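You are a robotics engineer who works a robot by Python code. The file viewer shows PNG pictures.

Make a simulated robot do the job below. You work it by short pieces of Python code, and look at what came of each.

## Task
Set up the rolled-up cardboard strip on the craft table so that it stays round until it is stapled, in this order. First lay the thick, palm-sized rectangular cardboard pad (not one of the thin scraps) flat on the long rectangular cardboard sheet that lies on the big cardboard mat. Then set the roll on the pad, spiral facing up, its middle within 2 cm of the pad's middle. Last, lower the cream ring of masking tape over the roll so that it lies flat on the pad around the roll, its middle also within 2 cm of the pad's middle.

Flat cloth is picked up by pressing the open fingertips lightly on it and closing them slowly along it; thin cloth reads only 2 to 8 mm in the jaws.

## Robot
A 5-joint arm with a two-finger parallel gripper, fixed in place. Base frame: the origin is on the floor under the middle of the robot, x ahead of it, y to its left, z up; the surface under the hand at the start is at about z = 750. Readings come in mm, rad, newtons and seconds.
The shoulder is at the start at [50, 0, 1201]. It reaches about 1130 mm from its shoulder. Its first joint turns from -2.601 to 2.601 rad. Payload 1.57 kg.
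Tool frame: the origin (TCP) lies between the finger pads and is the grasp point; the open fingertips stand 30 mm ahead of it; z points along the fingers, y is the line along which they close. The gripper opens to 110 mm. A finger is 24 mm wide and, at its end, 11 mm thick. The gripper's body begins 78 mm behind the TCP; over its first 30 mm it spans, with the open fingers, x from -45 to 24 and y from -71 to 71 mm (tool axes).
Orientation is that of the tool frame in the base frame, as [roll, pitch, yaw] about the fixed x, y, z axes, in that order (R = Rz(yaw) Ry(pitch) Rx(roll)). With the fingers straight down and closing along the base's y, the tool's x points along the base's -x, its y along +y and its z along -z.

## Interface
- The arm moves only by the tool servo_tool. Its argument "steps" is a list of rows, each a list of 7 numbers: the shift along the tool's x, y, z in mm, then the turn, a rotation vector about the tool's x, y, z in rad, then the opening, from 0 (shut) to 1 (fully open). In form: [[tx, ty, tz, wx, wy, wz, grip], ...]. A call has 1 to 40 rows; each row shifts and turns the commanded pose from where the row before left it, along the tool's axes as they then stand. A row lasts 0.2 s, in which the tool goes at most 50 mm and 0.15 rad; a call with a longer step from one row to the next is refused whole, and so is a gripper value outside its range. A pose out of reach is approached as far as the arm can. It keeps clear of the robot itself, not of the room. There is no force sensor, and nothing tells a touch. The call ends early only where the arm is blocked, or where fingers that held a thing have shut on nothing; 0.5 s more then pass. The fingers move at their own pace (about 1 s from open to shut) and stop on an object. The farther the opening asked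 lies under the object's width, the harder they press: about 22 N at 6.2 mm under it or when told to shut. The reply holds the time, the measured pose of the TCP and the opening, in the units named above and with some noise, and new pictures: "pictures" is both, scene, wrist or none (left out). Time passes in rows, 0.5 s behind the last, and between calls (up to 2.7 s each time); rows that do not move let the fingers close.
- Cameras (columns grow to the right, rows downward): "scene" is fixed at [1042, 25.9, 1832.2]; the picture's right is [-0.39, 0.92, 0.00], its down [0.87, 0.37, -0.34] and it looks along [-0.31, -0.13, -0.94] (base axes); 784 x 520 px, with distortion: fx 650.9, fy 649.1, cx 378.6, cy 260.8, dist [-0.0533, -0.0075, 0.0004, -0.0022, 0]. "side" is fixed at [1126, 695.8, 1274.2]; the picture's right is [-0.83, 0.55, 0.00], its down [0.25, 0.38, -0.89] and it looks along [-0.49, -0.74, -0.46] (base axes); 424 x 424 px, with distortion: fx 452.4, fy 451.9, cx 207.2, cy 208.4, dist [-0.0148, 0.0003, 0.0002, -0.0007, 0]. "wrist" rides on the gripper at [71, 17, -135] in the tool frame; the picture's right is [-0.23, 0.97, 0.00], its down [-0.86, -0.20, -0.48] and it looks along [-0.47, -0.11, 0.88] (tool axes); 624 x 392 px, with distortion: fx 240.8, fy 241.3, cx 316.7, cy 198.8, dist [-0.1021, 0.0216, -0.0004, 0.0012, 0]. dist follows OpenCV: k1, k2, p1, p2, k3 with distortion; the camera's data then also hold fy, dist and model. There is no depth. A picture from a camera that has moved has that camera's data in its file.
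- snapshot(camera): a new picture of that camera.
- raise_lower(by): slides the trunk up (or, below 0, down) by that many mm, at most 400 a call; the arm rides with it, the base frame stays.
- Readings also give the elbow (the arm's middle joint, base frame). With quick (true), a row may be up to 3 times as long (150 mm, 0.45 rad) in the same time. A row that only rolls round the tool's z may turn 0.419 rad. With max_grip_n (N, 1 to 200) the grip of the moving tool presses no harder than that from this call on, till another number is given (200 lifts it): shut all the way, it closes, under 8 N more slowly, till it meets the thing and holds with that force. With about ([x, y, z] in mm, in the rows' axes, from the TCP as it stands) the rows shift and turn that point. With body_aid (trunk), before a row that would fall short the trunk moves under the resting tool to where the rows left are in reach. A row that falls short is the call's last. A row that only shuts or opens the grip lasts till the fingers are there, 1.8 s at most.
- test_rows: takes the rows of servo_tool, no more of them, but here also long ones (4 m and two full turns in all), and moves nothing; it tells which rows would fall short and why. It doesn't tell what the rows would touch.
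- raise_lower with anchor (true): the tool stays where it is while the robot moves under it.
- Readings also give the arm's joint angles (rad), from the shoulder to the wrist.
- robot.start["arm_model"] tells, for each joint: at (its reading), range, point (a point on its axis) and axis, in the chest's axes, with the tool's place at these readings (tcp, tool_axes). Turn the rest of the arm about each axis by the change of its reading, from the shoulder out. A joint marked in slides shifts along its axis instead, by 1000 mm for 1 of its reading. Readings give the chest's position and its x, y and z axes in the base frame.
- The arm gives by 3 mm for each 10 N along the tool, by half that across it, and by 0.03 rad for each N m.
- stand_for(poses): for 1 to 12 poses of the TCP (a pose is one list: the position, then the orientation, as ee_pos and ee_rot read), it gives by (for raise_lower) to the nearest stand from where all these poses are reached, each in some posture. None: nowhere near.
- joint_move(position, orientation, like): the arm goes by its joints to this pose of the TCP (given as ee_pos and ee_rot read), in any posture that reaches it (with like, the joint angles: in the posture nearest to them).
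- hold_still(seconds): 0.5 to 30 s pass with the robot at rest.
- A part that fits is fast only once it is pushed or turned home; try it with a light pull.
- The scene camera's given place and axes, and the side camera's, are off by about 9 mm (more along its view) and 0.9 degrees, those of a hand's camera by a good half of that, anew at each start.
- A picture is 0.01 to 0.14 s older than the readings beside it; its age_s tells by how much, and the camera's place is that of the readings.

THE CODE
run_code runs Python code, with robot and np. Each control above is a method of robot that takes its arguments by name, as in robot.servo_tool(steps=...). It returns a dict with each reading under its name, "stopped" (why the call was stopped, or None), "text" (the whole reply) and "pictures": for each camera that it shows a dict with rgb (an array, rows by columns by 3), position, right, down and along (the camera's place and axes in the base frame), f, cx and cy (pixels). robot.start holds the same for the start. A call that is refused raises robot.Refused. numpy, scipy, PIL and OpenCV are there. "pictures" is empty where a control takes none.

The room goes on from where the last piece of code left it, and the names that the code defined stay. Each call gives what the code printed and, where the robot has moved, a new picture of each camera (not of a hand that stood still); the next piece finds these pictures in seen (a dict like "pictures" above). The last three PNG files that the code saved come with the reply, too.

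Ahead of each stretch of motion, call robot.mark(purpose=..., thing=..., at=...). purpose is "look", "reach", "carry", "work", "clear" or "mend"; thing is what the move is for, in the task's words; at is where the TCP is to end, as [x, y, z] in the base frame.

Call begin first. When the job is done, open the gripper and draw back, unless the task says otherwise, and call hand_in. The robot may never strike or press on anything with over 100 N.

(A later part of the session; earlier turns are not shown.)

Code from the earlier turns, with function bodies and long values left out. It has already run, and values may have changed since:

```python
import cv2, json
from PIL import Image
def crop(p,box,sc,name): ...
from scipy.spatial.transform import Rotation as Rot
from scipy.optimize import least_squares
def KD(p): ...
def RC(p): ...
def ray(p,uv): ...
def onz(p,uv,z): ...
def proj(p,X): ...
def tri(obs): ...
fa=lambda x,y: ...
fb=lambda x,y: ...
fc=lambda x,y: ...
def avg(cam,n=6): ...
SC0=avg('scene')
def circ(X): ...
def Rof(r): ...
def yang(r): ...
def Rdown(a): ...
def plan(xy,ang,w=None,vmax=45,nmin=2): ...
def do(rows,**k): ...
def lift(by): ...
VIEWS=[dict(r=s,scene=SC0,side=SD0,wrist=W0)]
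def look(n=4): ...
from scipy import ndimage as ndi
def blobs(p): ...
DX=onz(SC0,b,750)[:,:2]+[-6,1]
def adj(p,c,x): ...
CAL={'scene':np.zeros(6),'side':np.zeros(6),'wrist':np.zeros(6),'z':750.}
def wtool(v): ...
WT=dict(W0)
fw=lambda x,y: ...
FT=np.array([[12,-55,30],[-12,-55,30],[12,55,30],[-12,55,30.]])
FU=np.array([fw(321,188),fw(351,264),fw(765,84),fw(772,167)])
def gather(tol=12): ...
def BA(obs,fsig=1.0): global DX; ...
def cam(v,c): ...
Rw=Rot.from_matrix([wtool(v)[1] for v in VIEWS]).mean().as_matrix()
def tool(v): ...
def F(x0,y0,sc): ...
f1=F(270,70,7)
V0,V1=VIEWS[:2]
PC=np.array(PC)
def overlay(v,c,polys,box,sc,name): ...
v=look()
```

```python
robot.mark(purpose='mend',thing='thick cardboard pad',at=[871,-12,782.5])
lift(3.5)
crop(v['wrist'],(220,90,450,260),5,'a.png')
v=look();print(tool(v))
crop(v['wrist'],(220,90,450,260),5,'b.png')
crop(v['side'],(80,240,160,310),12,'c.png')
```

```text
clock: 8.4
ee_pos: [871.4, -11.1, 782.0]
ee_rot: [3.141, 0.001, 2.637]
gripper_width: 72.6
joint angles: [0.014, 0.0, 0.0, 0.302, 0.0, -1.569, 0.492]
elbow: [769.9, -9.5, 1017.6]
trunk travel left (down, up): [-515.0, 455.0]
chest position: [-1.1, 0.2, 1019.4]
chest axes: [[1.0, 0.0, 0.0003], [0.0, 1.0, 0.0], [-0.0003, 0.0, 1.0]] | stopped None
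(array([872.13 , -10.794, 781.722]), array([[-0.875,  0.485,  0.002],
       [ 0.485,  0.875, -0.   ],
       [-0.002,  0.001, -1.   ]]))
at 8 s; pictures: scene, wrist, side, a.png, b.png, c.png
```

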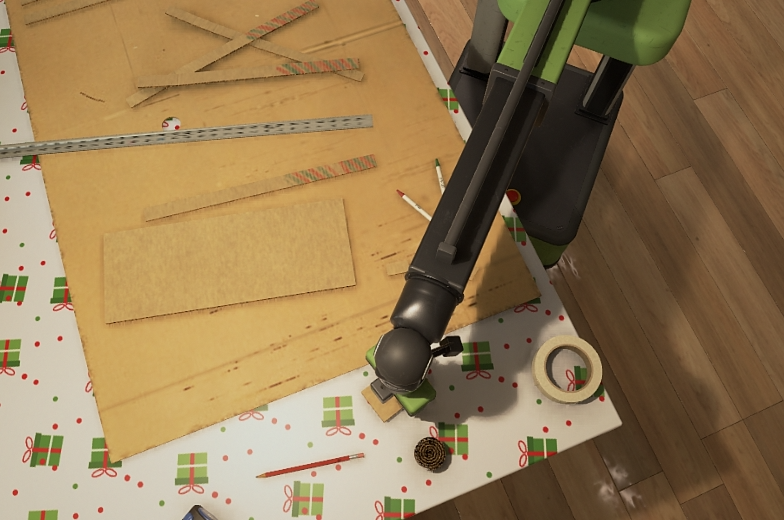

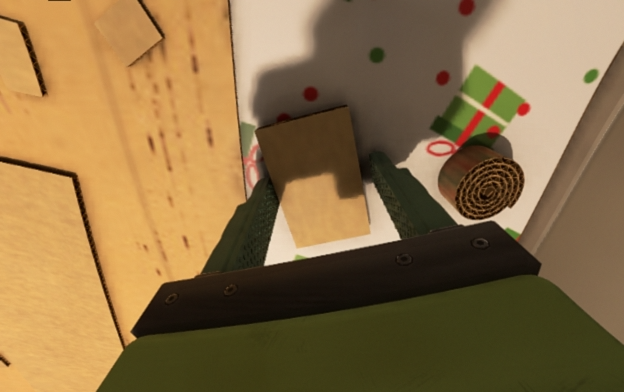

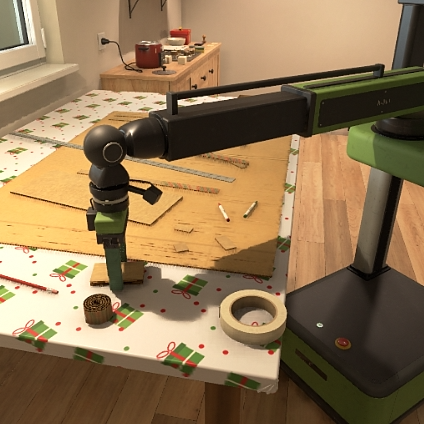

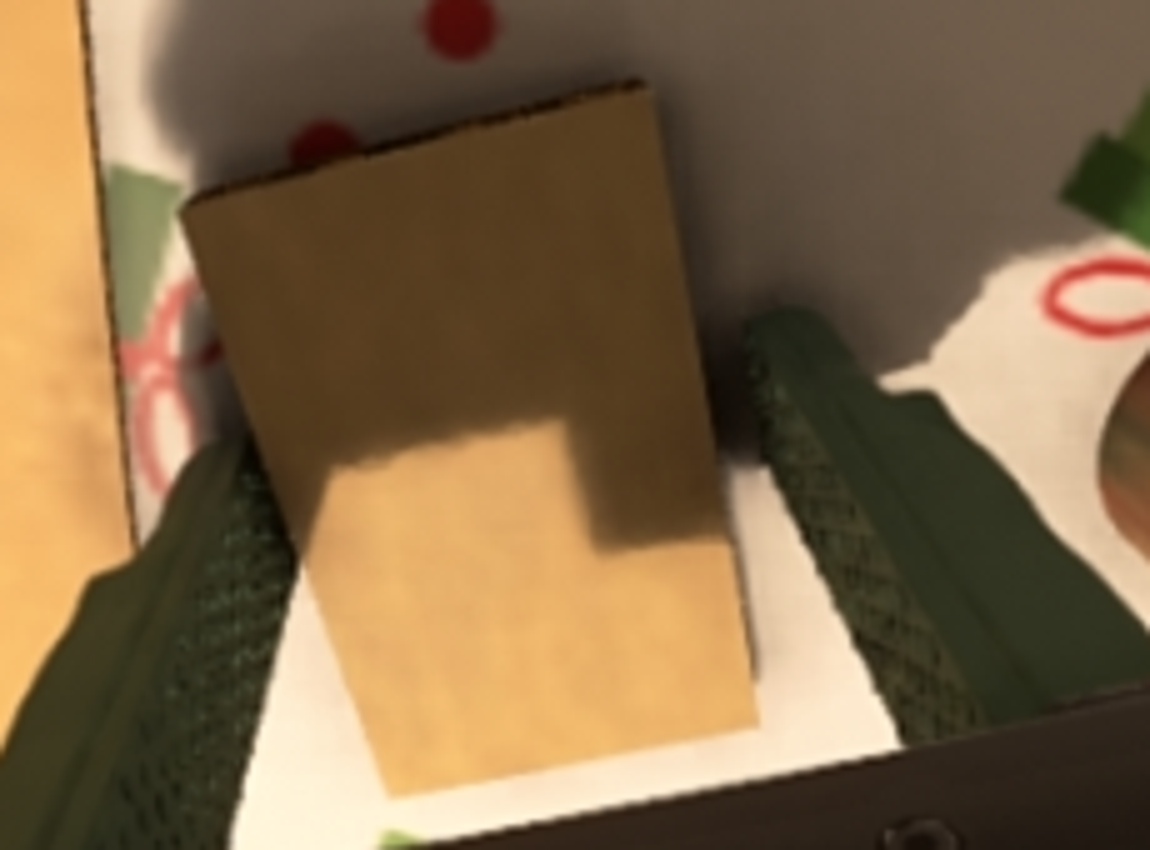

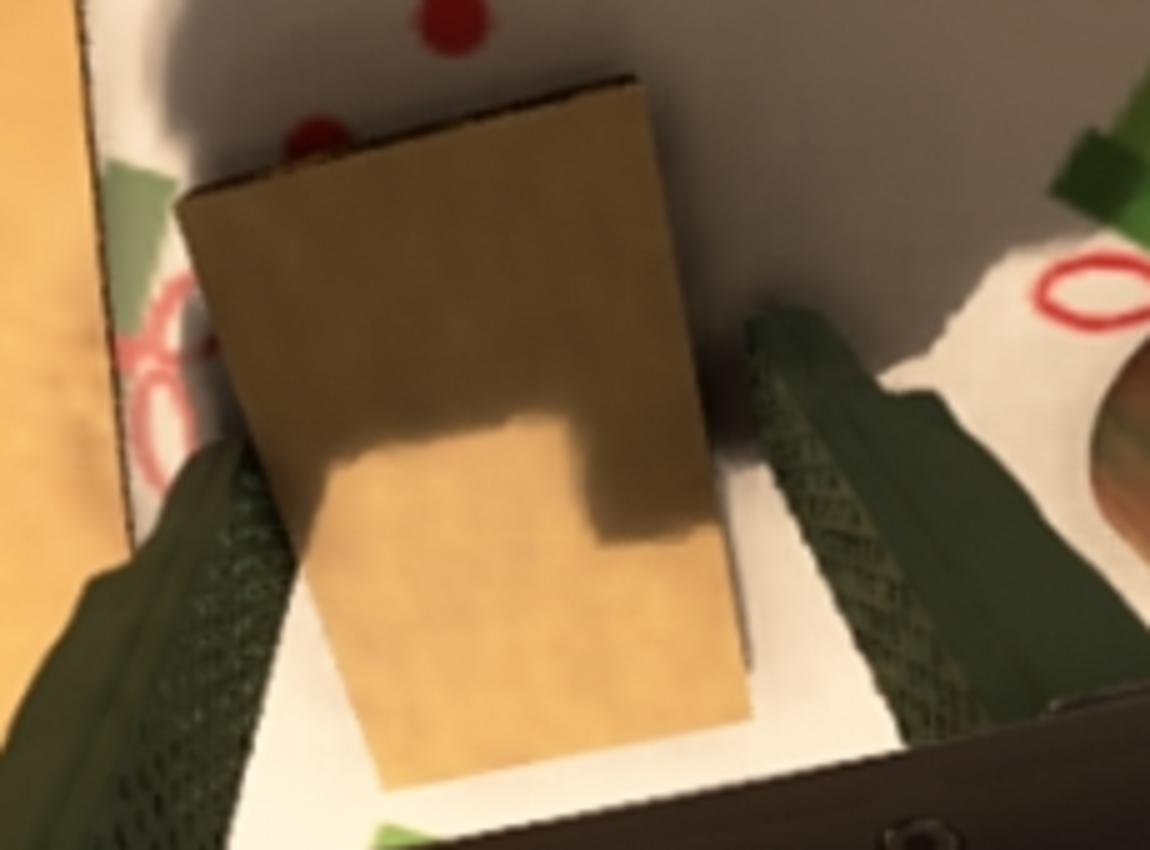

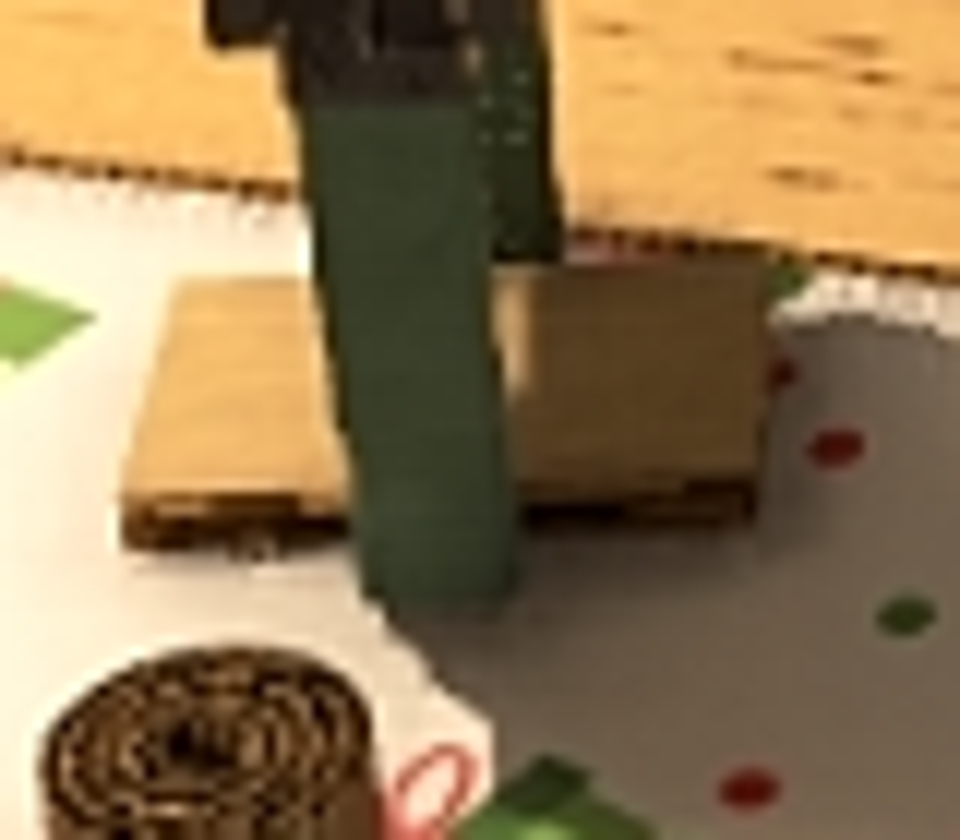

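```python
robot.mark(purpose='reach',thing='thick cardboard pad',at=[871,-12,782])
do([[0,0,0,0,0,0,0.]],max_grip_n=15)
v=look();print(tool(v))
crop(v['wrist'],(220,90,450,260),5,'a.png')
```

```text
clock: 9.5
ee_pos: [872.5, -10.4, 783.3]
ee_rot: [3.141, 0.001, 2.637]
gripper_width: 61.0
joint angles: [0.014, 0.0, 0.0, 0.302, 0.0, -1.569, 0.492]
elbow: [772.4, -8.0, 1025.8]
joints allow a turn about the tool's z of: [2.443, -3.491]
trunk travel left (down, up): [-515.0, 455.0]
chest position: [1.6, 0.2, 1020.8]
chest axes: [[1.0, 0.0, 0.0], [0.0, 1.0, 0.0], [0.0, 0.0, 1.0]] | stopped None
(array([871.049, -11.608, 782.072]), array([[-0.875,  0.485,  0.002],
       [ 0.485,  0.875, -0.001],
       [-0.002,  0.   , -1.   ]]))
at 10 s; pictures: scene, wrist, side, a.png
```

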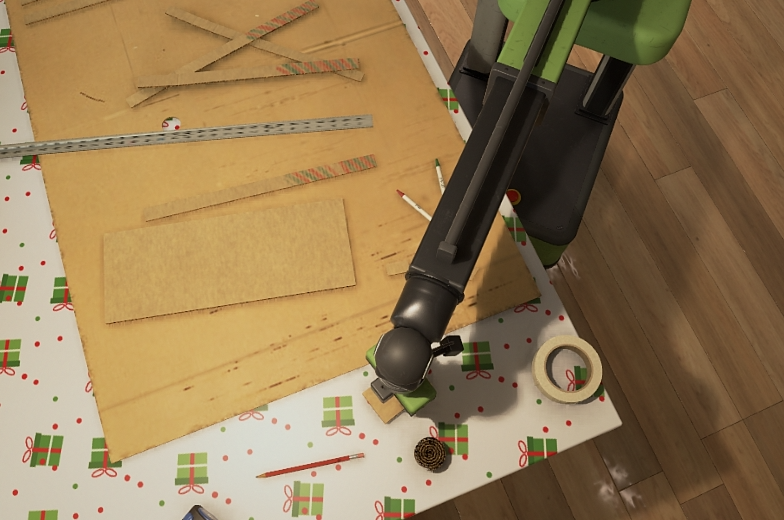

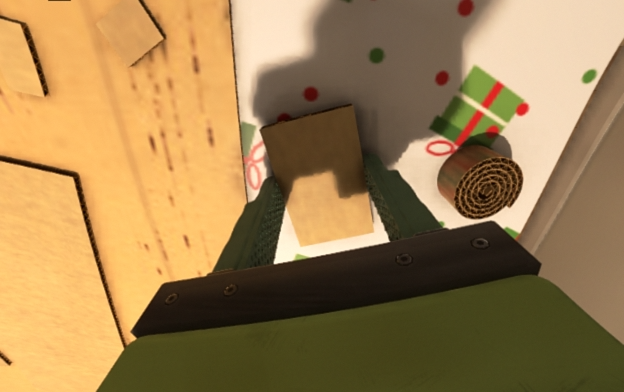

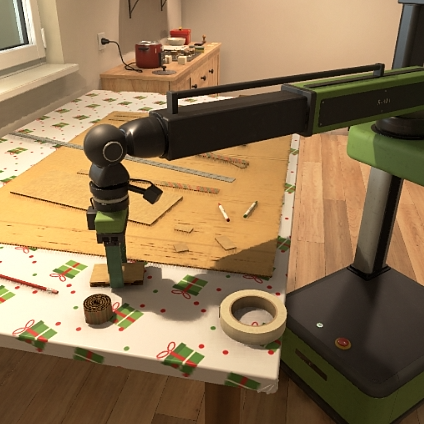

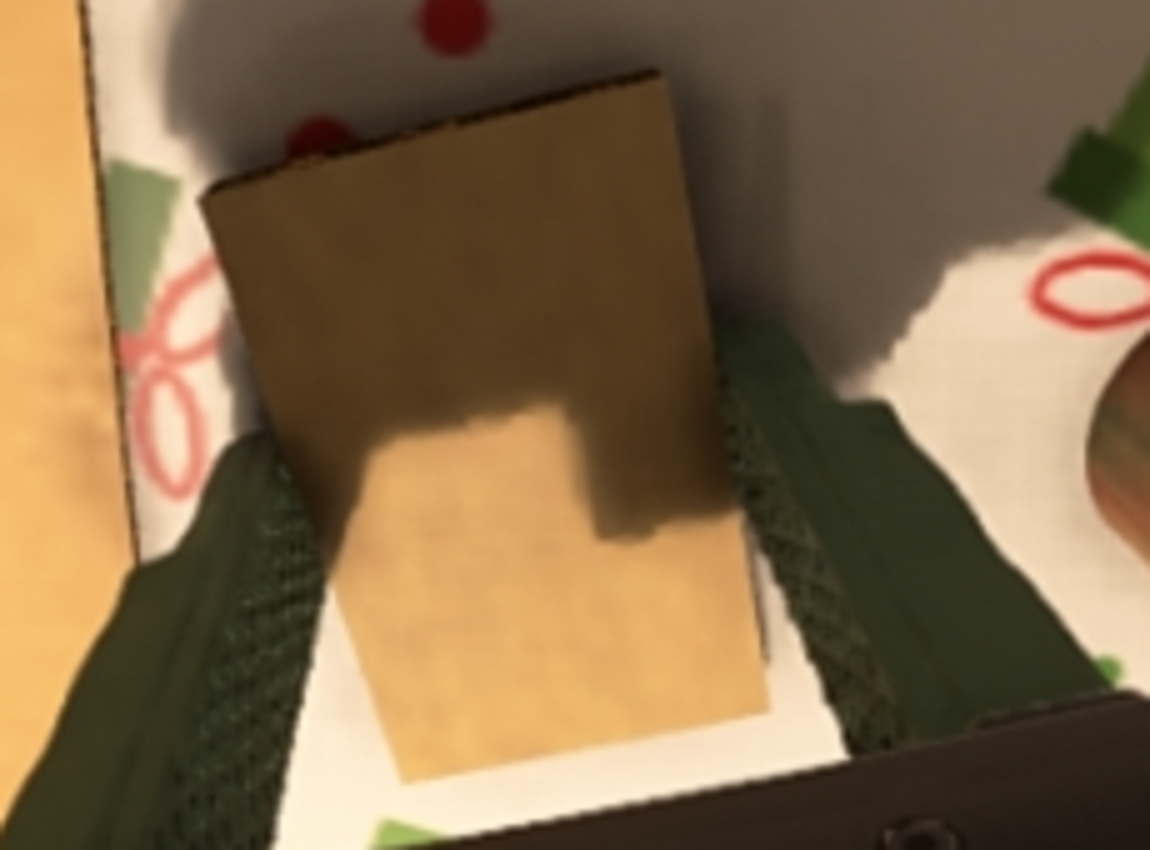

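```python
SH=onz(cam(V0,'scene'),[(104,235),(343,198),(355,284),(107,323)],CAL['z']+8);print(SH,SH.mean(0))
d=(SH[0]-SH[1]+SH[3]-SH[2]);A_SH=np.arctan2(d[1],d[0])+np.pi/2;print(np.degrees(A_SH))
T=SH.mean(0)[:2]
robot.mark(purpose='carry',thing='thick cardboard pad',at=[float(T[0]),float(T[1]),790])
lift(50);Z=832.2
do(plan(T,A_SH,None,vmax=40))
v=look();print(tool(v))
```

```text
[[ 828.934 -609.034  753.974]
 [ 590.525 -240.429  753.974]
 [ 733.542 -151.985  753.974]
 [ 968.528 -516.437  753.974]] [ 780.382 -379.471  753.974]
32.853700208450725
clock: 10.6
ee_pos: [872.3, -11.2, 832.8]
ee_rot: [3.141, 0.001, 2.637]
gripper_width: 61.0
joint angles: [0.014, 0.0, 0.0, 0.302, 0.0, -1.569, 0.492]
elbow: [772.3, -11.5, 1070.2]
trunk travel left (down, up): [-565.0, 405.0]
chest position: [-0.7, 0.1, 1069.6]
chest axes: [[1.0, 0.0, 0.0001], [0.0, 1.0, 0.0], [-0.0001, 0.0, 1.0]] | stopped None
clock: 13.9
ee_pos: [780.1, -378.8, 832.2]
ee_rot: [-3.136, 0.0, 2.143]
gripper_width: 61.0
joint angles: [0.478, 0.0, 0.0, 0.304, -0.005, -1.574, 0.522]
elbow: [692.7, -331.2, 1069.9]
joints allow a turn about the tool's z of: [2.443, -3.491]
trunk travel left (down, up): [-565.0, 405.0]
chest position: [-0.7, 0.1, 1069.4]
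chest axes: [[1.0, 0.0, 0.0001], [0.0, 1.0, 0.0], [-0.0001, 0.0, 1.0]] | stopped None
(array([ 779.621, -379.436,  833.063]), array([[-0.542,  0.84 , -0.006],
       [ 0.84 ,  0.542, -0.004],
       [-0.001, -0.007, -1.   ]]))
at 14 s; pictures: scene, wrist, side
```

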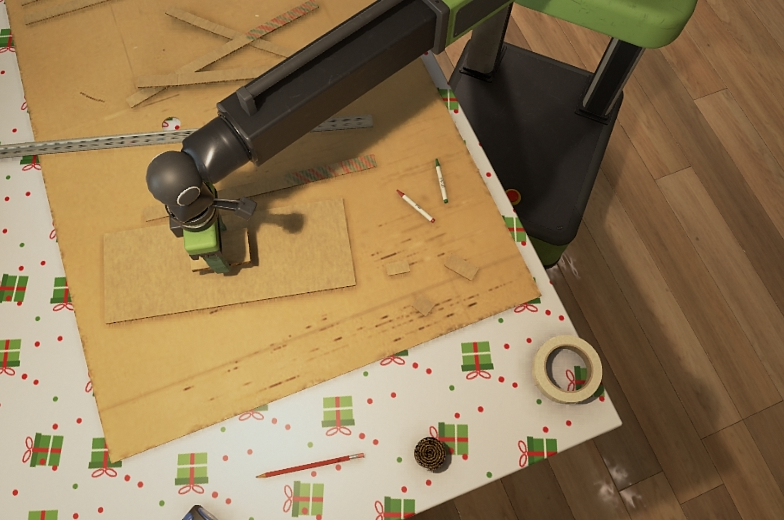

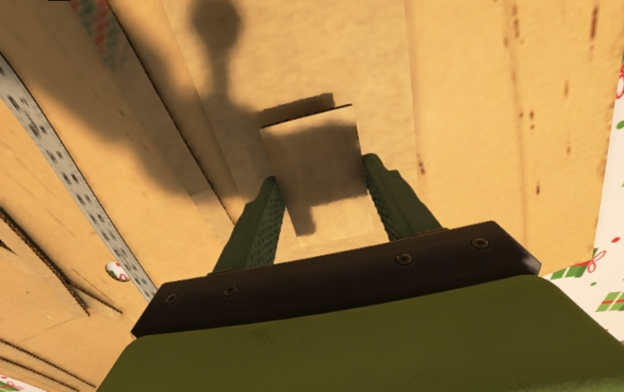

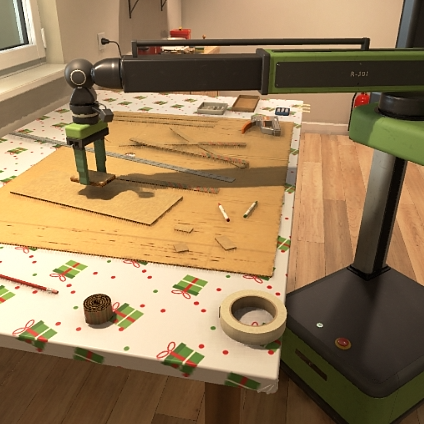

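```python
def dotobs(v):
    # red dots in wrist pictures, by colour
    im=v['wrist']['f32'];red=(im[...,1]/(im[...,0]+1)<0.5)&(im[...,0]>50)&(im[...,2]>0.6*im[...,1])
    lab,n=ndi.label(red);out=[];p=cam(v,'wrist')
    for i in range(1,n+1):
        ys,xs=np.nonzero(lab==i)
        if len(xs)<12 or len(xs)>500 or xs.min()<1 or ys.min()<1 or xs.max()>622: continue
        X=onz(p,np.c_[xs,ys],CAL['z'])[:,:2];ev=np.sqrt(np.abs(np.linalg.eigvalsh(np.cov(X.T))))*4
        if 8<ev[0] and ev[1]<12 and ev[0]/ev[1]>.85: out.append((xs.mean(),ys.mean()))
    return np.array(out).reshape(-1,2)
def addb(v):
    p=v['wrist'];b=blobs(p);r=dotobs(v)
    r=[q for q in r if len(b)==0 or np.linalg.norm(b-q,axis=1).min()>3]
    p['b']=np.vstack([b,np.array(r).reshape(-1,2)])
for v in VIEWS: addb(v)
def BA(obs,fsig=1.0):
    global DX
    nv=len(VIEWS);groups={}
    for vi,c,j,uv in obs: groups.setdefault((vi,c),[]).append((j,uv))
    DX0=DX.copy()
    def res(x):
        cal={'scene':x[:6],'side':x[6:12],'wrist':x[12:18]};z=x[18];e=x[19:19+6*nv].reshape(-1,6);X=x[19+6*nv:].reshape(-1,2);X=np.c_[X,np.full(len(X),z)]
        out=[]
        for (vi,c),l in groups.items():
            p=adj(VIEWS[vi][c],c,cal[c]+(e[vi] if c=='wrist' else 0))
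            out.append(((proj(p,X[[j for j,_ in l]])-np.array([u for _,u in l]))/0.25).ravel())
        out.append(((proj(adj(WT,0,cal['wrist']),FT)-FU)/fsig).ravel())
        sg=np.array([5,5,9,.01,.01,.01])
        out+= [x[:6]/sg,x[6:12]/sg,x[12:18]/sg/.55,[(z-750)/.5],(e/np.array([.7,.7,.7,.0015,.0015,.0015])).ravel(),(X[:,:2]-DX0).ravel()/100]
        return np.concatenate(out)
    x0=np.r_[CAL['scene'],CAL['side'],CAL['wrist'],CAL['z'],np.concatenate([v.get('e',np.zeros(6)) for v in VIEWS]),DX.ravel()]
    o=least_squares(res,x0,loss='soft_l1',f_scale=2,x_scale='jac');x=o.x
    CAL.update(scene=x[:6],side=x[6:12],wrist=x[12:18],z=x[18]);DX=x[19+6*nv:].reshape(-1,2)
    for vi,v in enumerate(VIEWS): v['e']=x[19+6*vi:25+6*vi]
    print('\nrms',np.sqrt(np.mean(o.fun**2)),CAL)
    print(onz(adj(WT,0,CAL['wrist']),FU,30))
BA(gather(5),1);BA(gather(1.5),1)
for v in VIEWS: print(v['e'])
crop(VIEWS[5]['wrist'],(0,130,140,270),7,'a.png')
crop(VIEWS[1]['wrist'],(50,80,210,150),7,'b.png')
crop(SC0,(320,185,380,300),8,'c.png')
```

```text
0 scene 63; 0 side 22; 0 wrist 9; 1 wrist 12; 2 wrist 4; 3 wrist 2; 4 wrist 2; 5 wrist 2; 6 wrist 3; 
rms 0.6824491603732499 {'scene': array([11.041, -3.419, -1.537,  0.003, -0.011, -0.005]), 'side': array([ 1.286, -3.905,  4.863, -0.003, -0.007, -0.005]), 'wrist': array([-3.928,  0.343,  0.267,  0.001, -0.002,  0.01 ]), 'z': np.float64(749.4555954854956)}
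[[ 10.701 -55.861  30.   ]
 [-12.124 -56.243  30.   ]
 [ 11.094  55.788  30.   ]
 [-10.686  55.55   30.   ]]
0 scene 61; 0 side 22; 0 wrist 8; 1 wrist 12; 2 wrist 4; 3 wrist 2; 4 wrist 1; 5 wrist 2; 6 wrist 2; 
rms 0.29878842607344097 {'scene': array([ 9.845, -2.069, -1.631,  0.005, -0.01 , -0.004]), 'side': array([ 0.267, -4.002,  4.478, -0.003, -0.006, -0.005]), 'wrist': array([-3.88 ,  0.236,  0.408,  0.001, -0.002,  0.011]), 'z': np.float64(749.5601137018713)}
[[ 10.862 -55.664  30.   ]
 [-11.931 -56.066  30.   ]
 [ 11.126  55.855  30.   ]
 [-10.635  55.596  30.   ]]
[ 0.347  0.092 -0.168  0.     0.001 -0.001]
[-0.494  0.265  0.362 -0.001 -0.001  0.001]
[ 0.544  0.545 -0.37  -0.     0.001  0.   ]
[ 0.366 -0.414 -0.703  0.001  0.001 -0.   ]
[-0.901 -0.116  0.369 -0.    -0.001 -0.   ]
[ 0.184  0.254 -0.104 -0.     0.     0.   ]
[-0.056  0.04   0.083  0.    -0.     0.   ]
at 14 s; pictures: a.png, b.png, c.png
```

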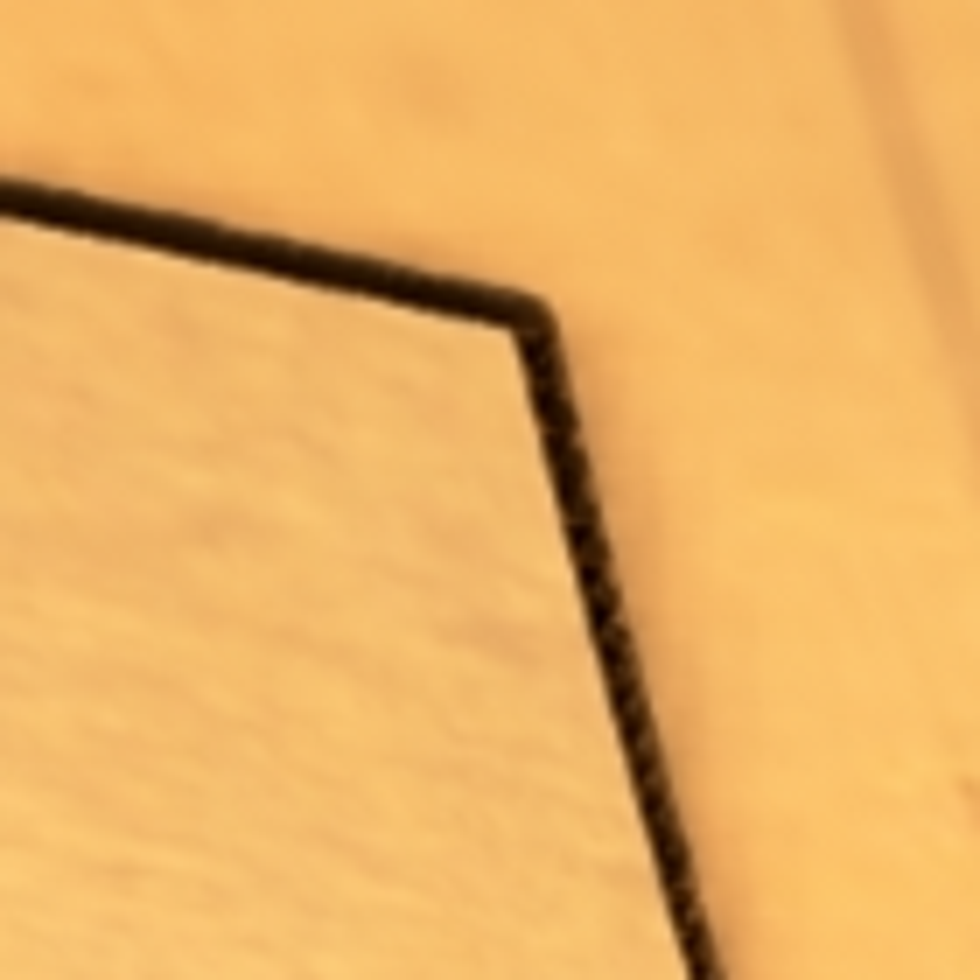

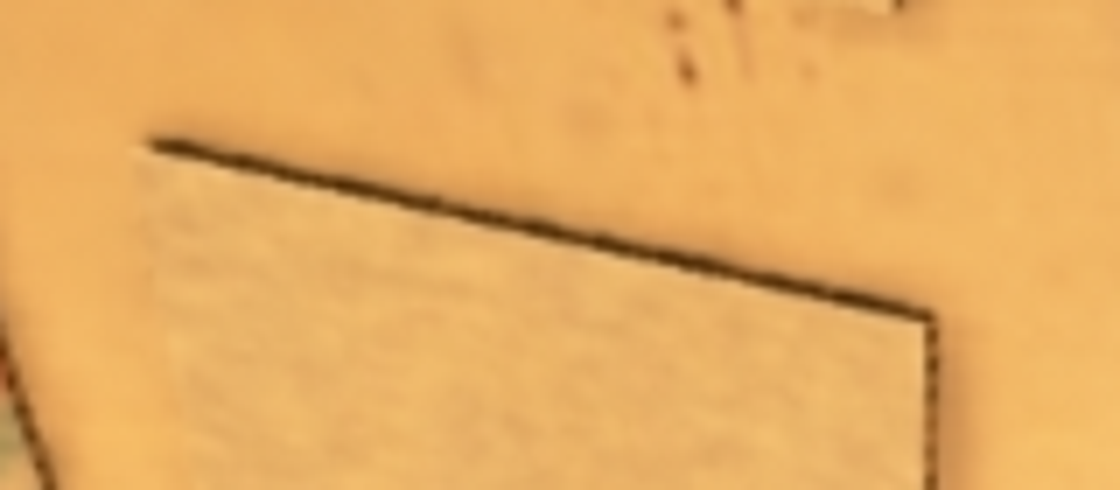

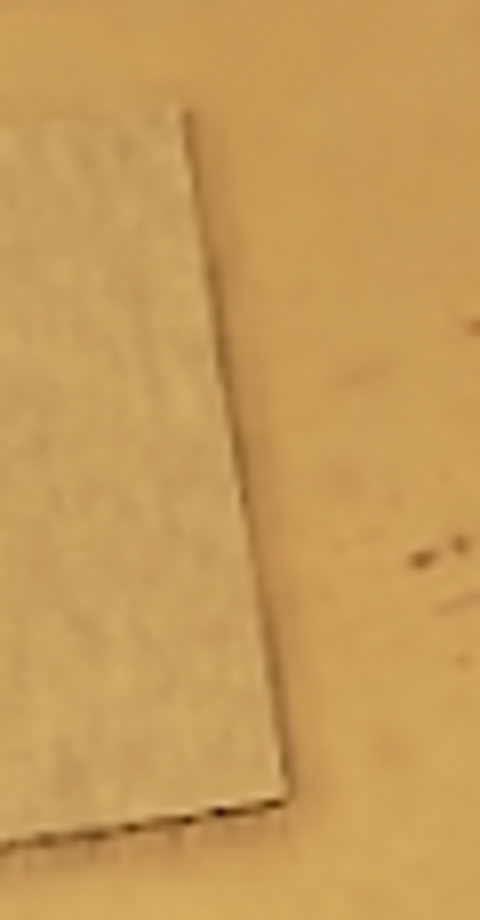

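```python
g5=F(0,130,7);g1=F(50,80,7);gs=F(320,185,8);V5=VIEWS[5];V2=VIEWS[2]
X,e=tri([(cam(V5,'wrist'),g5(515,333)),(cam(V1,'wrist'),g1(925,323)),(cam(V0,'scene'),gs(285,795))]);print(X,e)
for dz in (4,5,6): print(dz,(proj(cam(V5,'wrist'),X-[0,0,dz])-[0,130]+.5)*7)
print(tri([(cam(V1,'wrist'),g1(139,147)),(cam(V0,'scene'),gs(183,107))]))
f2=F(220,60,4)
PC=[]
for a,b,c,d,e2 in [((85,290),(173,116),(297,479),(251,686),(316,691)),((276,143),(421,104),(487,207),(117,208),(167,256)),((367,257),(416,197),(629,263),(431,123),(500,168)),((176,407),(151,208),(417,520),(534,617),(583,635))]:
    X,e=tri([(cam(V0,'scene'),fa(*a)),(cam(V0,'side'),fb(*b)),(cam(V0,'wrist'),fc(*c)),(cam(V1,'wrist'),f1(*d)),(cam(V2,'wrist'),f2(*e2))]);PC.append(X);print(X,np.abs(e).max())
print('roll',tri([(cam(V0,'scene'),fa(360,532)),(cam(V0,'side'),fb(186,312)),(cam(V1,'wrist'),f1(944,411)),(cam(V2,'wrist'),f2(1008,468))]))
print('rolltail',tri([(cam(V1,'wrist'),f1(1040,493)),(cam(V2,'wrist'),f2(1094,538))]))
print('ring',tri([(cam(V0,'scene'),fa(915,194)),(cam(V0,'side'),fb(968,352))]))
```

```text
[ 733.939 -151.127  757.769] [array([-0.51 , -0.496]), array([-0.107,  0.084]), array([-0.108,  0.265])]
4 [[541.669 315.924]]
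5 [[548.933 312.473]]
6 [[556.132 309.052]]
(array([ 592.686, -240.573,  758.59 ]), [array([-0.645, -0.629]), array([-0.374,  0.386])])
[900.326 -65.463 760.99 ] 0.6917250564085293
[813.344 -18.029 760.253] 0.6542388459367885
[842.8    35.701 760.262] 0.3813132713360119
[929.675 -12.335 760.272] 0.6795305703287511
roll (array([946.3  ,  74.101, 776.315]), [array([ 0.458, -0.389]), array([0.008, 0.252]), array([-0.157,  0.747]), array([0.188, 0.062])])
rolltail (array([970.494,  80.079, 779.028]), [array([ 0.086, -0.112]), array([-0.172,  0.176])])
ring (array([732.398, 233.498, 774.213]), [array([ 0.132, -0.129]), array([-0.169,  0.063])])
at 14 s; pictures: none, as the robot has not moved
```

```python
r=lift(-41.6);Z=790.6
robot.mark(purpose='clear',thing='thick cardboard pad',at=[float(T[0]),float(T[1]),835])
do([[0,0,0,0,0,0,76/110]])
v=look();print(tool(v));crop(v['wrist'],(220,90,450,260),5,'a.png')
```

```text
clock: 15.0
ee_pos: [779.9, -379.6, 792.4]
ee_rot: [-3.135, 0.001, 2.142]
gripper_width: 61.0
joint angles: [0.478, 0.0, 0.0, 0.304, -0.005, -1.573, 0.52]
elbow: [693.3, -332.7, 1030.4]
trunk travel left (down, up): [-524.0, 446.0]
chest position: [-0.2, 0.3, 1028.7]
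chest axes: [[1.0, 0.0, 0.0009], [0.0, 1.0, -0.0004], [-0.0009, 0.0004, 1.0]] | stopped None
clock: 15.6
ee_pos: [779.9, -380.4, 790.8]
ee_rot: [-3.135, 0.001, 2.142]
gripper_width: 76.1
joint angles: [0.478, 0.0, 0.0, 0.304, -0.005, -1.571, 0.52]
elbow: [692.9, -333.3, 1030.8]
joints allow a turn about the tool's z of: [2.443, -3.491]
trunk travel left (down, up): [-524.0, 446.0]
chest position: [0.3, 0.1, 1028.4]
chest axes: [[1.0, 0.0, 0.0003], [0.0, 1.0, -0.0001], [-0.0003, 0.0001, 1.0]] | stopped None
(array([ 780.759, -381.025,  792.08 ]), array([[-0.542,  0.84 , -0.003],
       [ 0.84 ,  0.542, -0.002],
       [-0.   , -0.003, -1.   ]]))
at 16 s; pictures: scene, wrist, side, a.png
```

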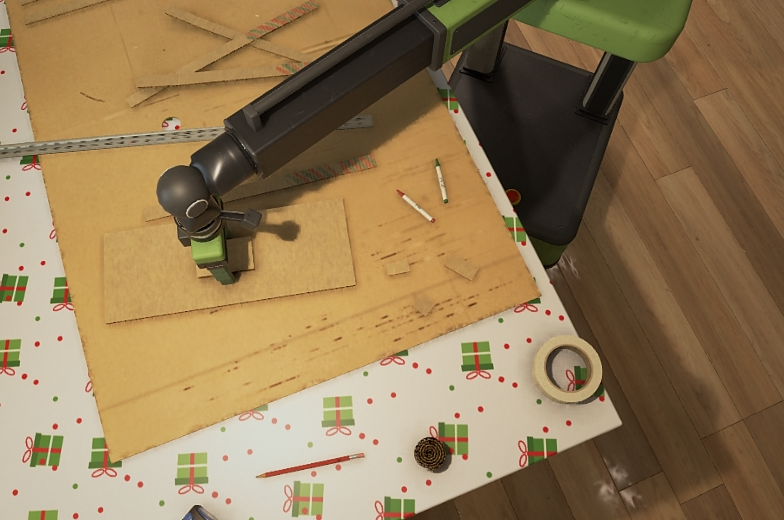

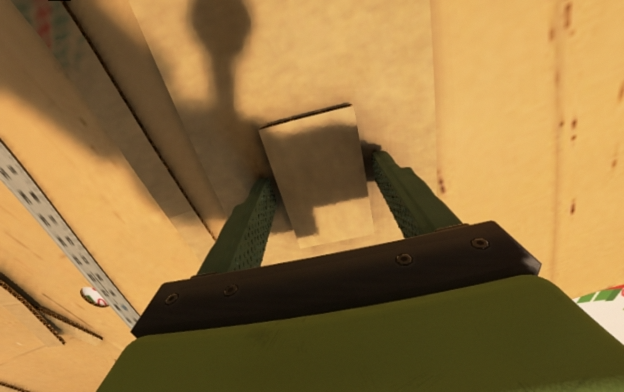

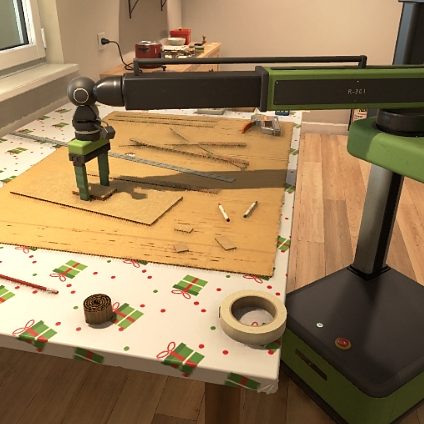

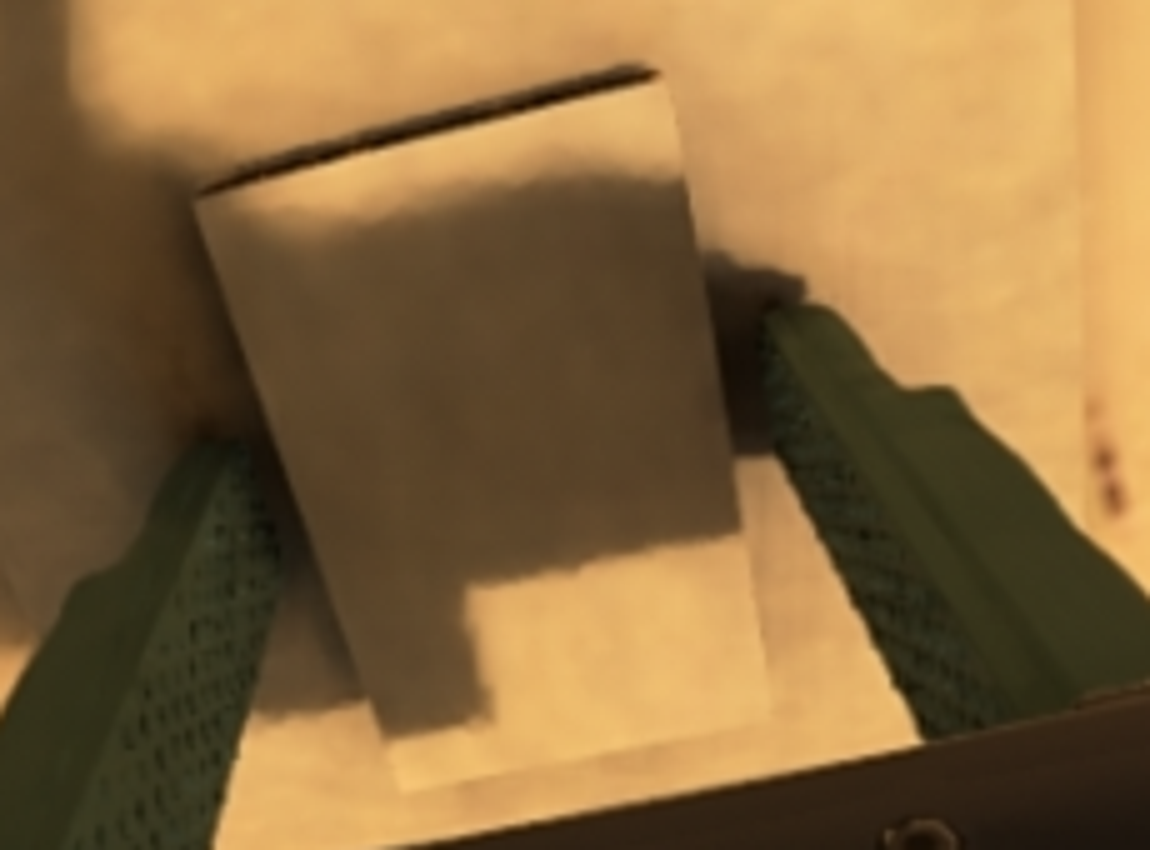

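```python
V7=v;h=F(220,90,5)
PAD=onz(cam(V7,'wrist'),[h(193,200),h(664,76),h(773,720),h(402,795)],770.5);print(PAD,PAD.mean(0),[np.linalg.norm(PAD[i]-PAD[i-1]) for i in range(4)])
def rect(v,c,ctr,z,half,sc,circles=(),grid=10):
    n=int(2*half*sc);u=(np.arange(n)+.5)/sc-half
    X,Y=np.meshgrid(ctr[0]+u,ctr[1]-u);uv=proj(cam(v,c),np.c_[X.ravel(),Y.ravel(),np.full(n*n,z)]).astype(np.float32)
    im=cv2.remap(v[c]['rgb'],uv[:,0].reshape(n,n),uv[:,1].reshape(n,n),cv2.INTER_CUBIC)
    for r in circles: cv2.circle(im,(n//2,n//2),int(round(r*sc)),(0,80,255),1)
    cv2.drawMarker(im,(n//2,n//2),(0,80,255),cv2.MARKER_CROSS,14,1)
    return im
ims=[rect(vv,c,(946.3,74.1),778,35,7,(24,)) for vv,c in [(V0,'scene'),(V0,'side'),(V1,'wrist'),(V2,'wrist'),(V5,'wrist'),(V0,'wrist')]]
Image.fromarray(np.vstack([np.hstack(ims[:3]),np.hstack(ims[3:])])).save('a.png')
```

```text
[[ 728.85  -358.197  770.5  ]
 [ 780.56  -324.308  770.5  ]
 [ 835.762 -409.047  770.5  ]
 [ 783.59  -443.375  770.5  ]] [ 782.191 -383.732  770.5  ] [np.float64(101.25165578351918), np.float64(61.82518302700758), np.float64(101.1334789786669), np.float64(62.45269465816144)]
at 16 s; pictures: a.png
```

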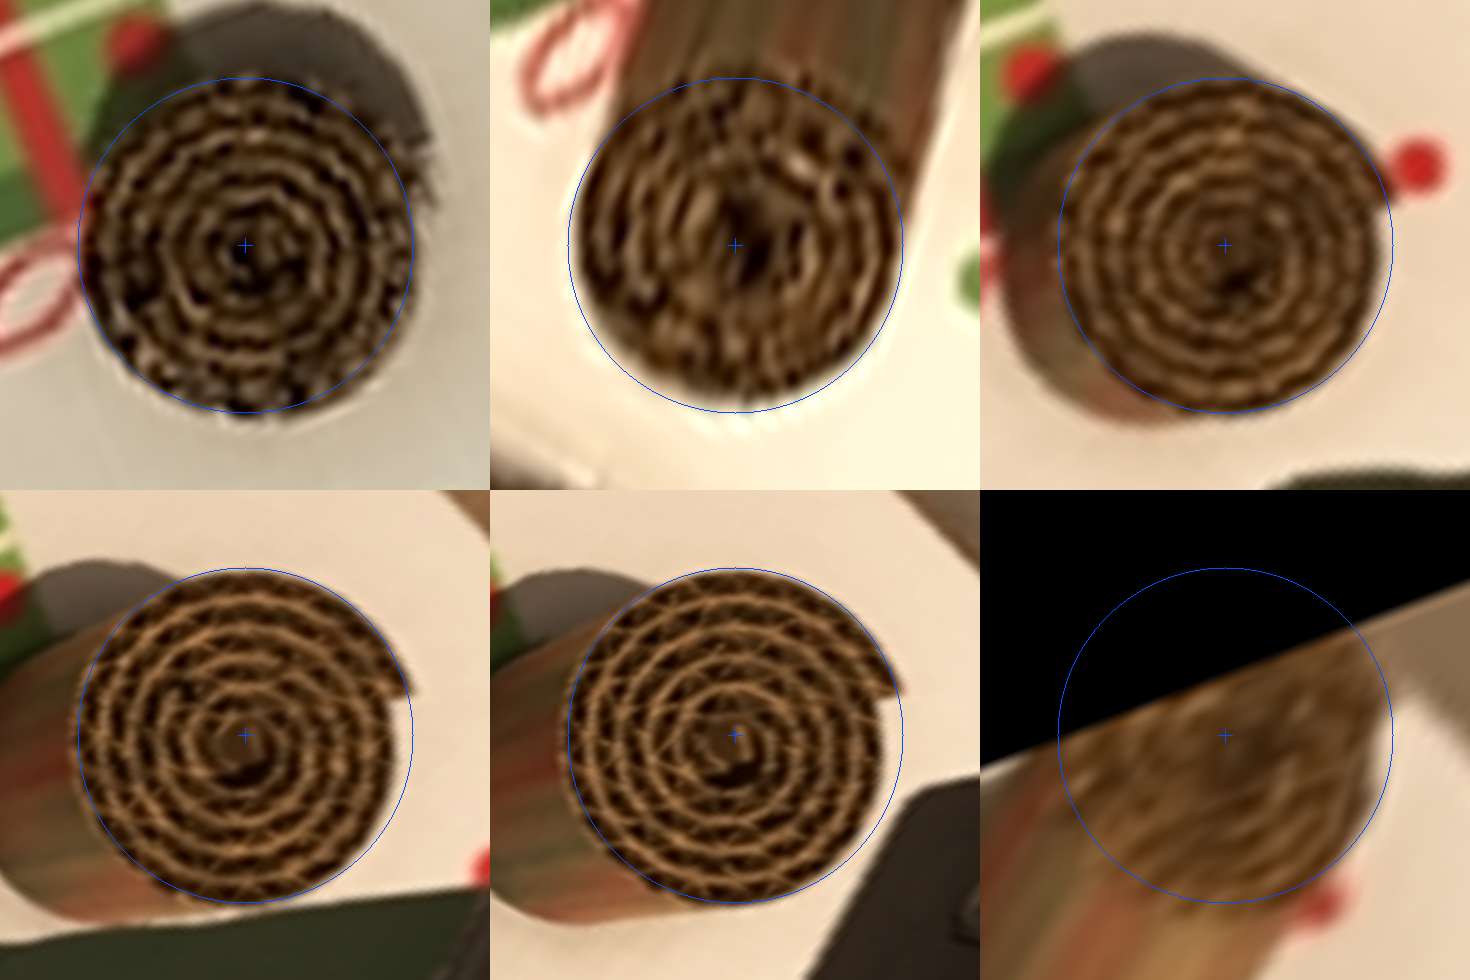

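```python
lift(42);Z+=42
rows=plan([946.3,74],np.radians(65),None);t=robot.test_rows(steps=rows)['text'];print(t)
if 'every row' in t:
    robot.mark(purpose='reach',thing='rolled-up cardboard strip',at=[946,74,786])
    do(rows)
    v=look();addb(v);print(tool(v))
    BA(gather(4),1)
    Image.fromarray(np.hstack([rect(v,'wrist',tool(v)[0],777,40,7,(24,)),rect(v,'scene',PAD.mean(0),770.5,70,4,(24,))])).save('a.png')
```

```text
clock: 16.6
ee_pos: [780.4, -380.6, 832.8]
ee_rot: [-3.135, 0.001, 2.142]
gripper_width: 76.1
joint angles: [0.478, 0.0, 0.0, 0.304, -0.005, -1.573, 0.52]
elbow: [693.2, -335.1, 1069.7]
trunk travel left (down, up): [-566.0, 404.0]
chest position: [-0.1, -0.6, 1071.1]
chest axes: [[1.0, 0.0, 0.0001], [0.0, 1.0, 0.0], [-0.0001, 0.0, 1.0]] | stopped None
every row is in reach
clock: 20.6
ee_pos: [943.2, 76.3, 834.0]
ee_rot: [-3.141, 0.006, 2.709]
gripper_width: 76.1
joint angles: [-0.086, 0.0, 0.0, 0.375, -0.002, -1.567, 0.517]
elbow: [842.6, 64.3, 1072.7]
joints allow a turn about the tool's z of: [0.0, 0.0]
trunk travel left (down, up): [-566.0, 404.0]
chest position: [-0.0, -0.6, 1070.7]
chest axes: [[1.0, 0.0, 0.0], [0.0, 1.0, 0.0], [0.0, 0.0, 1.0]] | stopped None
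(array([943.859,  75.295, 832.631]), array([[-0.908,  0.419,  0.003],
       [ 0.419,  0.908, -0.001],
       [-0.003,  0.001, -1.   ]]))
0 scene 61; 0 side 22; 0 wrist 9; 1 wrist 12; 2 wrist 4; 3 wrist 2; 4 wrist 2; 5 wrist 2; 6 wrist 3; 7 wrist 1; 8 wrist 10; 
rms 0.32049848369636186 {'scene': array([11.205, -3.736, -2.852,  0.003, -0.012, -0.005]), 'side': array([ 1.806, -4.001,  3.804, -0.003, -0.008, -0.006]), 'wrist': array([-4.051,  0.297,  0.001,  0.001, -0.002,  0.01 ]), 'z': np.float64(749.4200258938622)}
[[ 10.753 -56.031  30.   ]
 [-12.108 -56.414  30.   ]
 [ 11.156  55.774  30.   ]
 [-10.659  55.539  30.   ]]
at 21 s; pictures: scene, wrist, side, a.png
```

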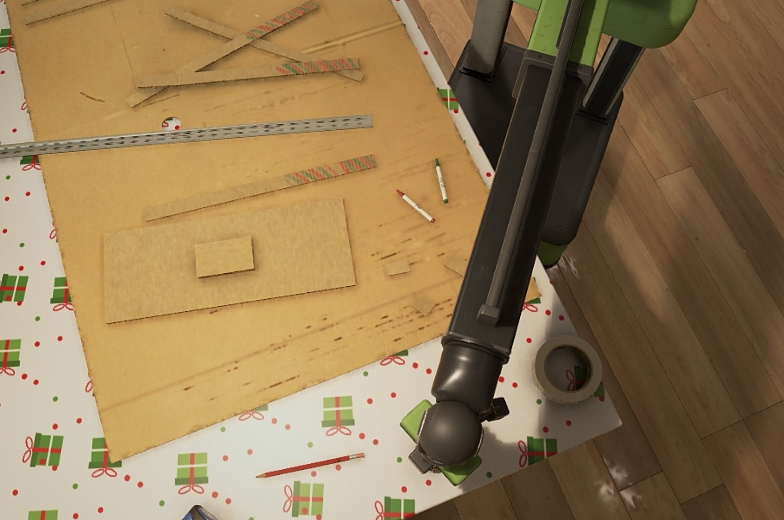

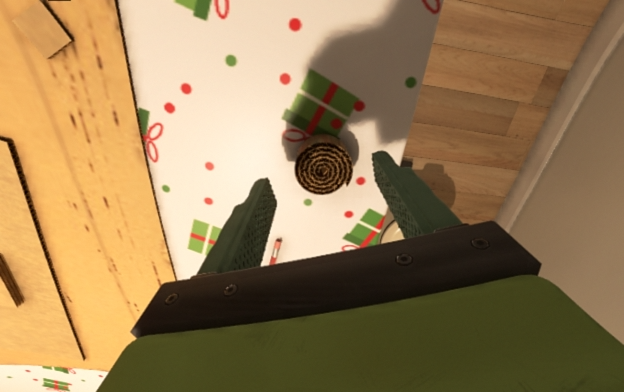

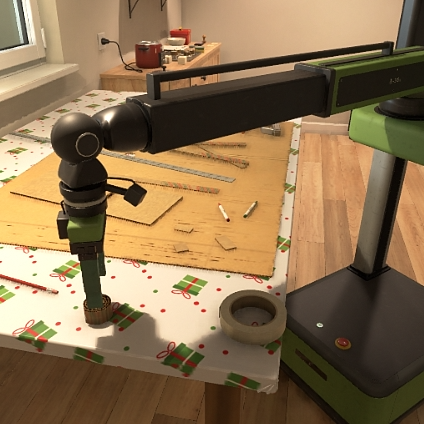

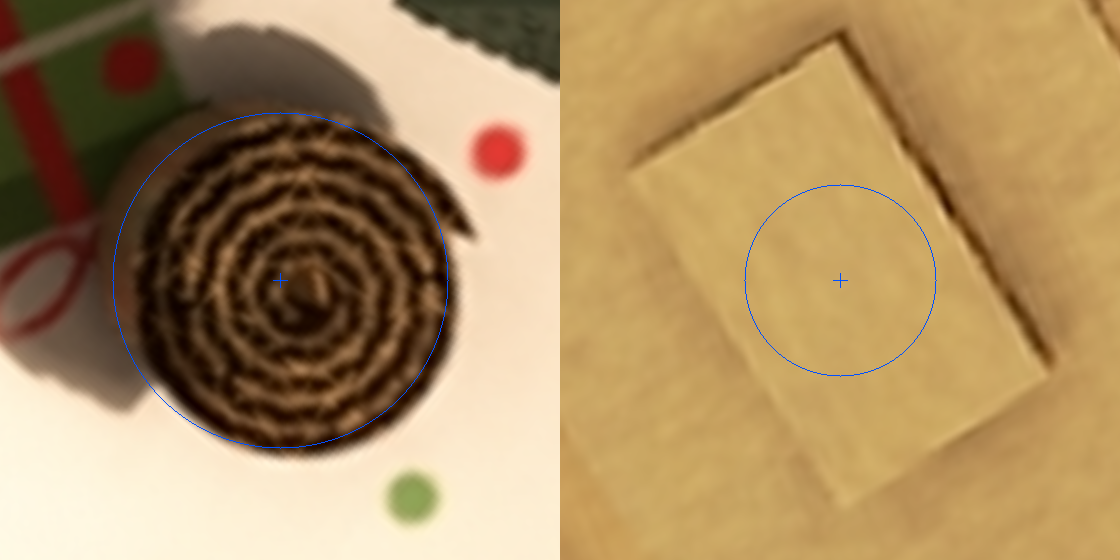

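```python
lift(786-Z);Z=786
do([[0,0,0,0,0,0,0.]],max_grip_n=10)
v=look();addb(v);print(tool(v))
Image.fromarray(rect(v,'wrist',tool(v)[0],777,40,7,(24,))).save('a.png')
```

```text
clock: 21.6
ee_pos: [942.9, 75.4, 785.7]
ee_rot: [3.141, 0.004, 2.709]
gripper_width: 76.1
joint angles: [-0.084, 0.0, 0.0, 0.375, -0.002, -1.567, 0.517]
elbow: [843.5, 67.0, 1022.8]
trunk travel left (down, up): [-519.0, 451.0]
chest position: [-0.3, 0.5, 1024.3]
chest axes: [[1.0, 0.0, 0.0], [0.0, 1.0, 0.0], [0.0, 0.0, 1.0]] | stopped None
clock: 23.8
ee_pos: [942.7, 75.3, 786.2]
ee_rot: [-3.141, 0.004, 2.709]
gripper_width: 48.8
joint angles: [-0.084, 0.0, 0.0, 0.375, -0.002, -1.567, 0.517]
elbow: [843.5, 67.0, 1022.8]
joints allow a turn about the tool's z of: [2.443, -3.491]
trunk travel left (down, up): [-519.0, 451.0]
chest position: [-0.3, 0.5, 1024.8]
chest axes: [[1.0, 0.0, 0.0], [0.0, 1.0, 0.0], [0.0, 0.0, 1.0]] | stopped None
(array([943.403,  74.439, 785.868]), array([[-0.909,  0.418,  0.003],
       [ 0.418,  0.909,  0.   ],
       [-0.003,  0.002, -1.   ]]))
at 24 s; pictures: scene, wrist, side, a.png
```

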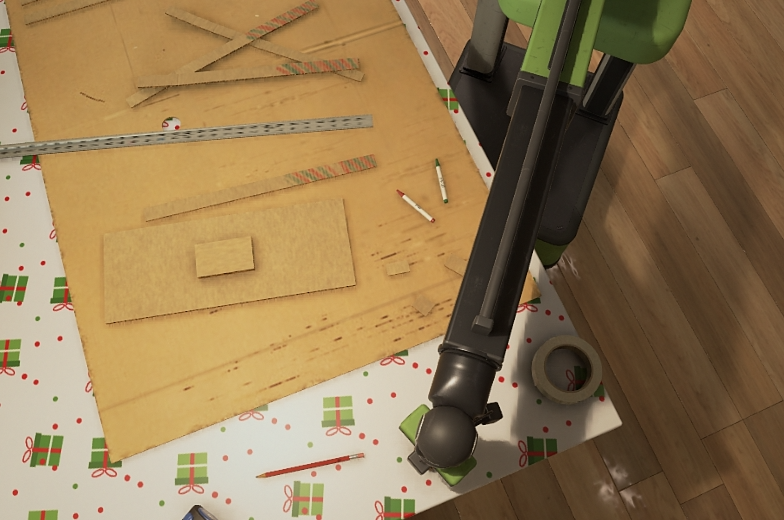

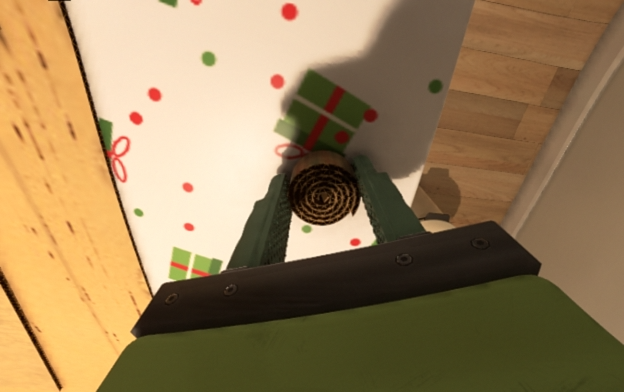

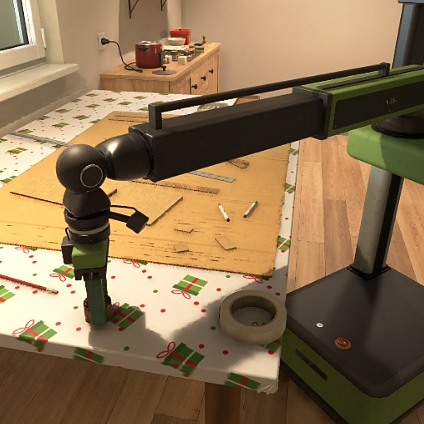

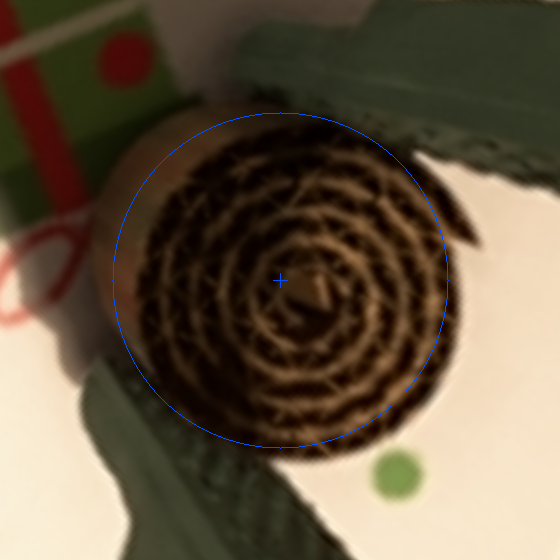

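```python
robot.mark(purpose='carry',thing='rolled-up cardboard strip',at=[780,-379.3,806.5])
lift(48);Z+=48
do(plan([780,-379.3],A_SH,None,vmax=40))
v=look();addb(v);print(tool(v))
crop(v['wrist'],(220,70,450,250),5,'a.png')
```

```text
clock: 24.8
ee_pos: [944.2, 76.5, 835.8]
ee_rot: [3.141, 0.004, 2.709]
gripper_width: 48.8
joint angles: [-0.084, 0.0, 0.0, 0.375, -0.002, -1.567, 0.517]
elbow: [841.1, 68.8, 1072.8]
trunk travel left (down, up): [-567.0, 403.0]
chest position: [-0.0, 0.6, 1071.8]
chest axes: [[1.0, 0.0, 0.0001], [0.0, 1.0, 0.0], [-0.0001, 0.0, 1.0]] | stopped None
clock: 29.0
ee_pos: [777.2, -381.1, 833.8]
ee_rot: [3.136, 0.006, 2.146]
gripper_width: 48.4
joint angles: [0.482, 0.0, 0.0, 0.3, 0.002, -1.564, 0.515]
elbow: [690.2, -333.5, 1073.5]
joints allow a turn about the tool's z of: [2.443, -3.491]
trunk travel left (down, up): [-567.0, 403.0]
chest position: [-0.0, 0.6, 1071.3]
chest axes: [[1.0, 0.0, 0.0001], [0.0, 1.0, 0.0], [-0.0001, 0.0, 1.0]] | stopped None
(array([ 777.155, -380.125,  832.591]), array([[-0.541,  0.841,  0.005],
       [ 0.841,  0.541, -0.001],
       [-0.004,  0.004, -1.   ]]))
at 29 s; pictures: scene, wrist, side, a.png
```

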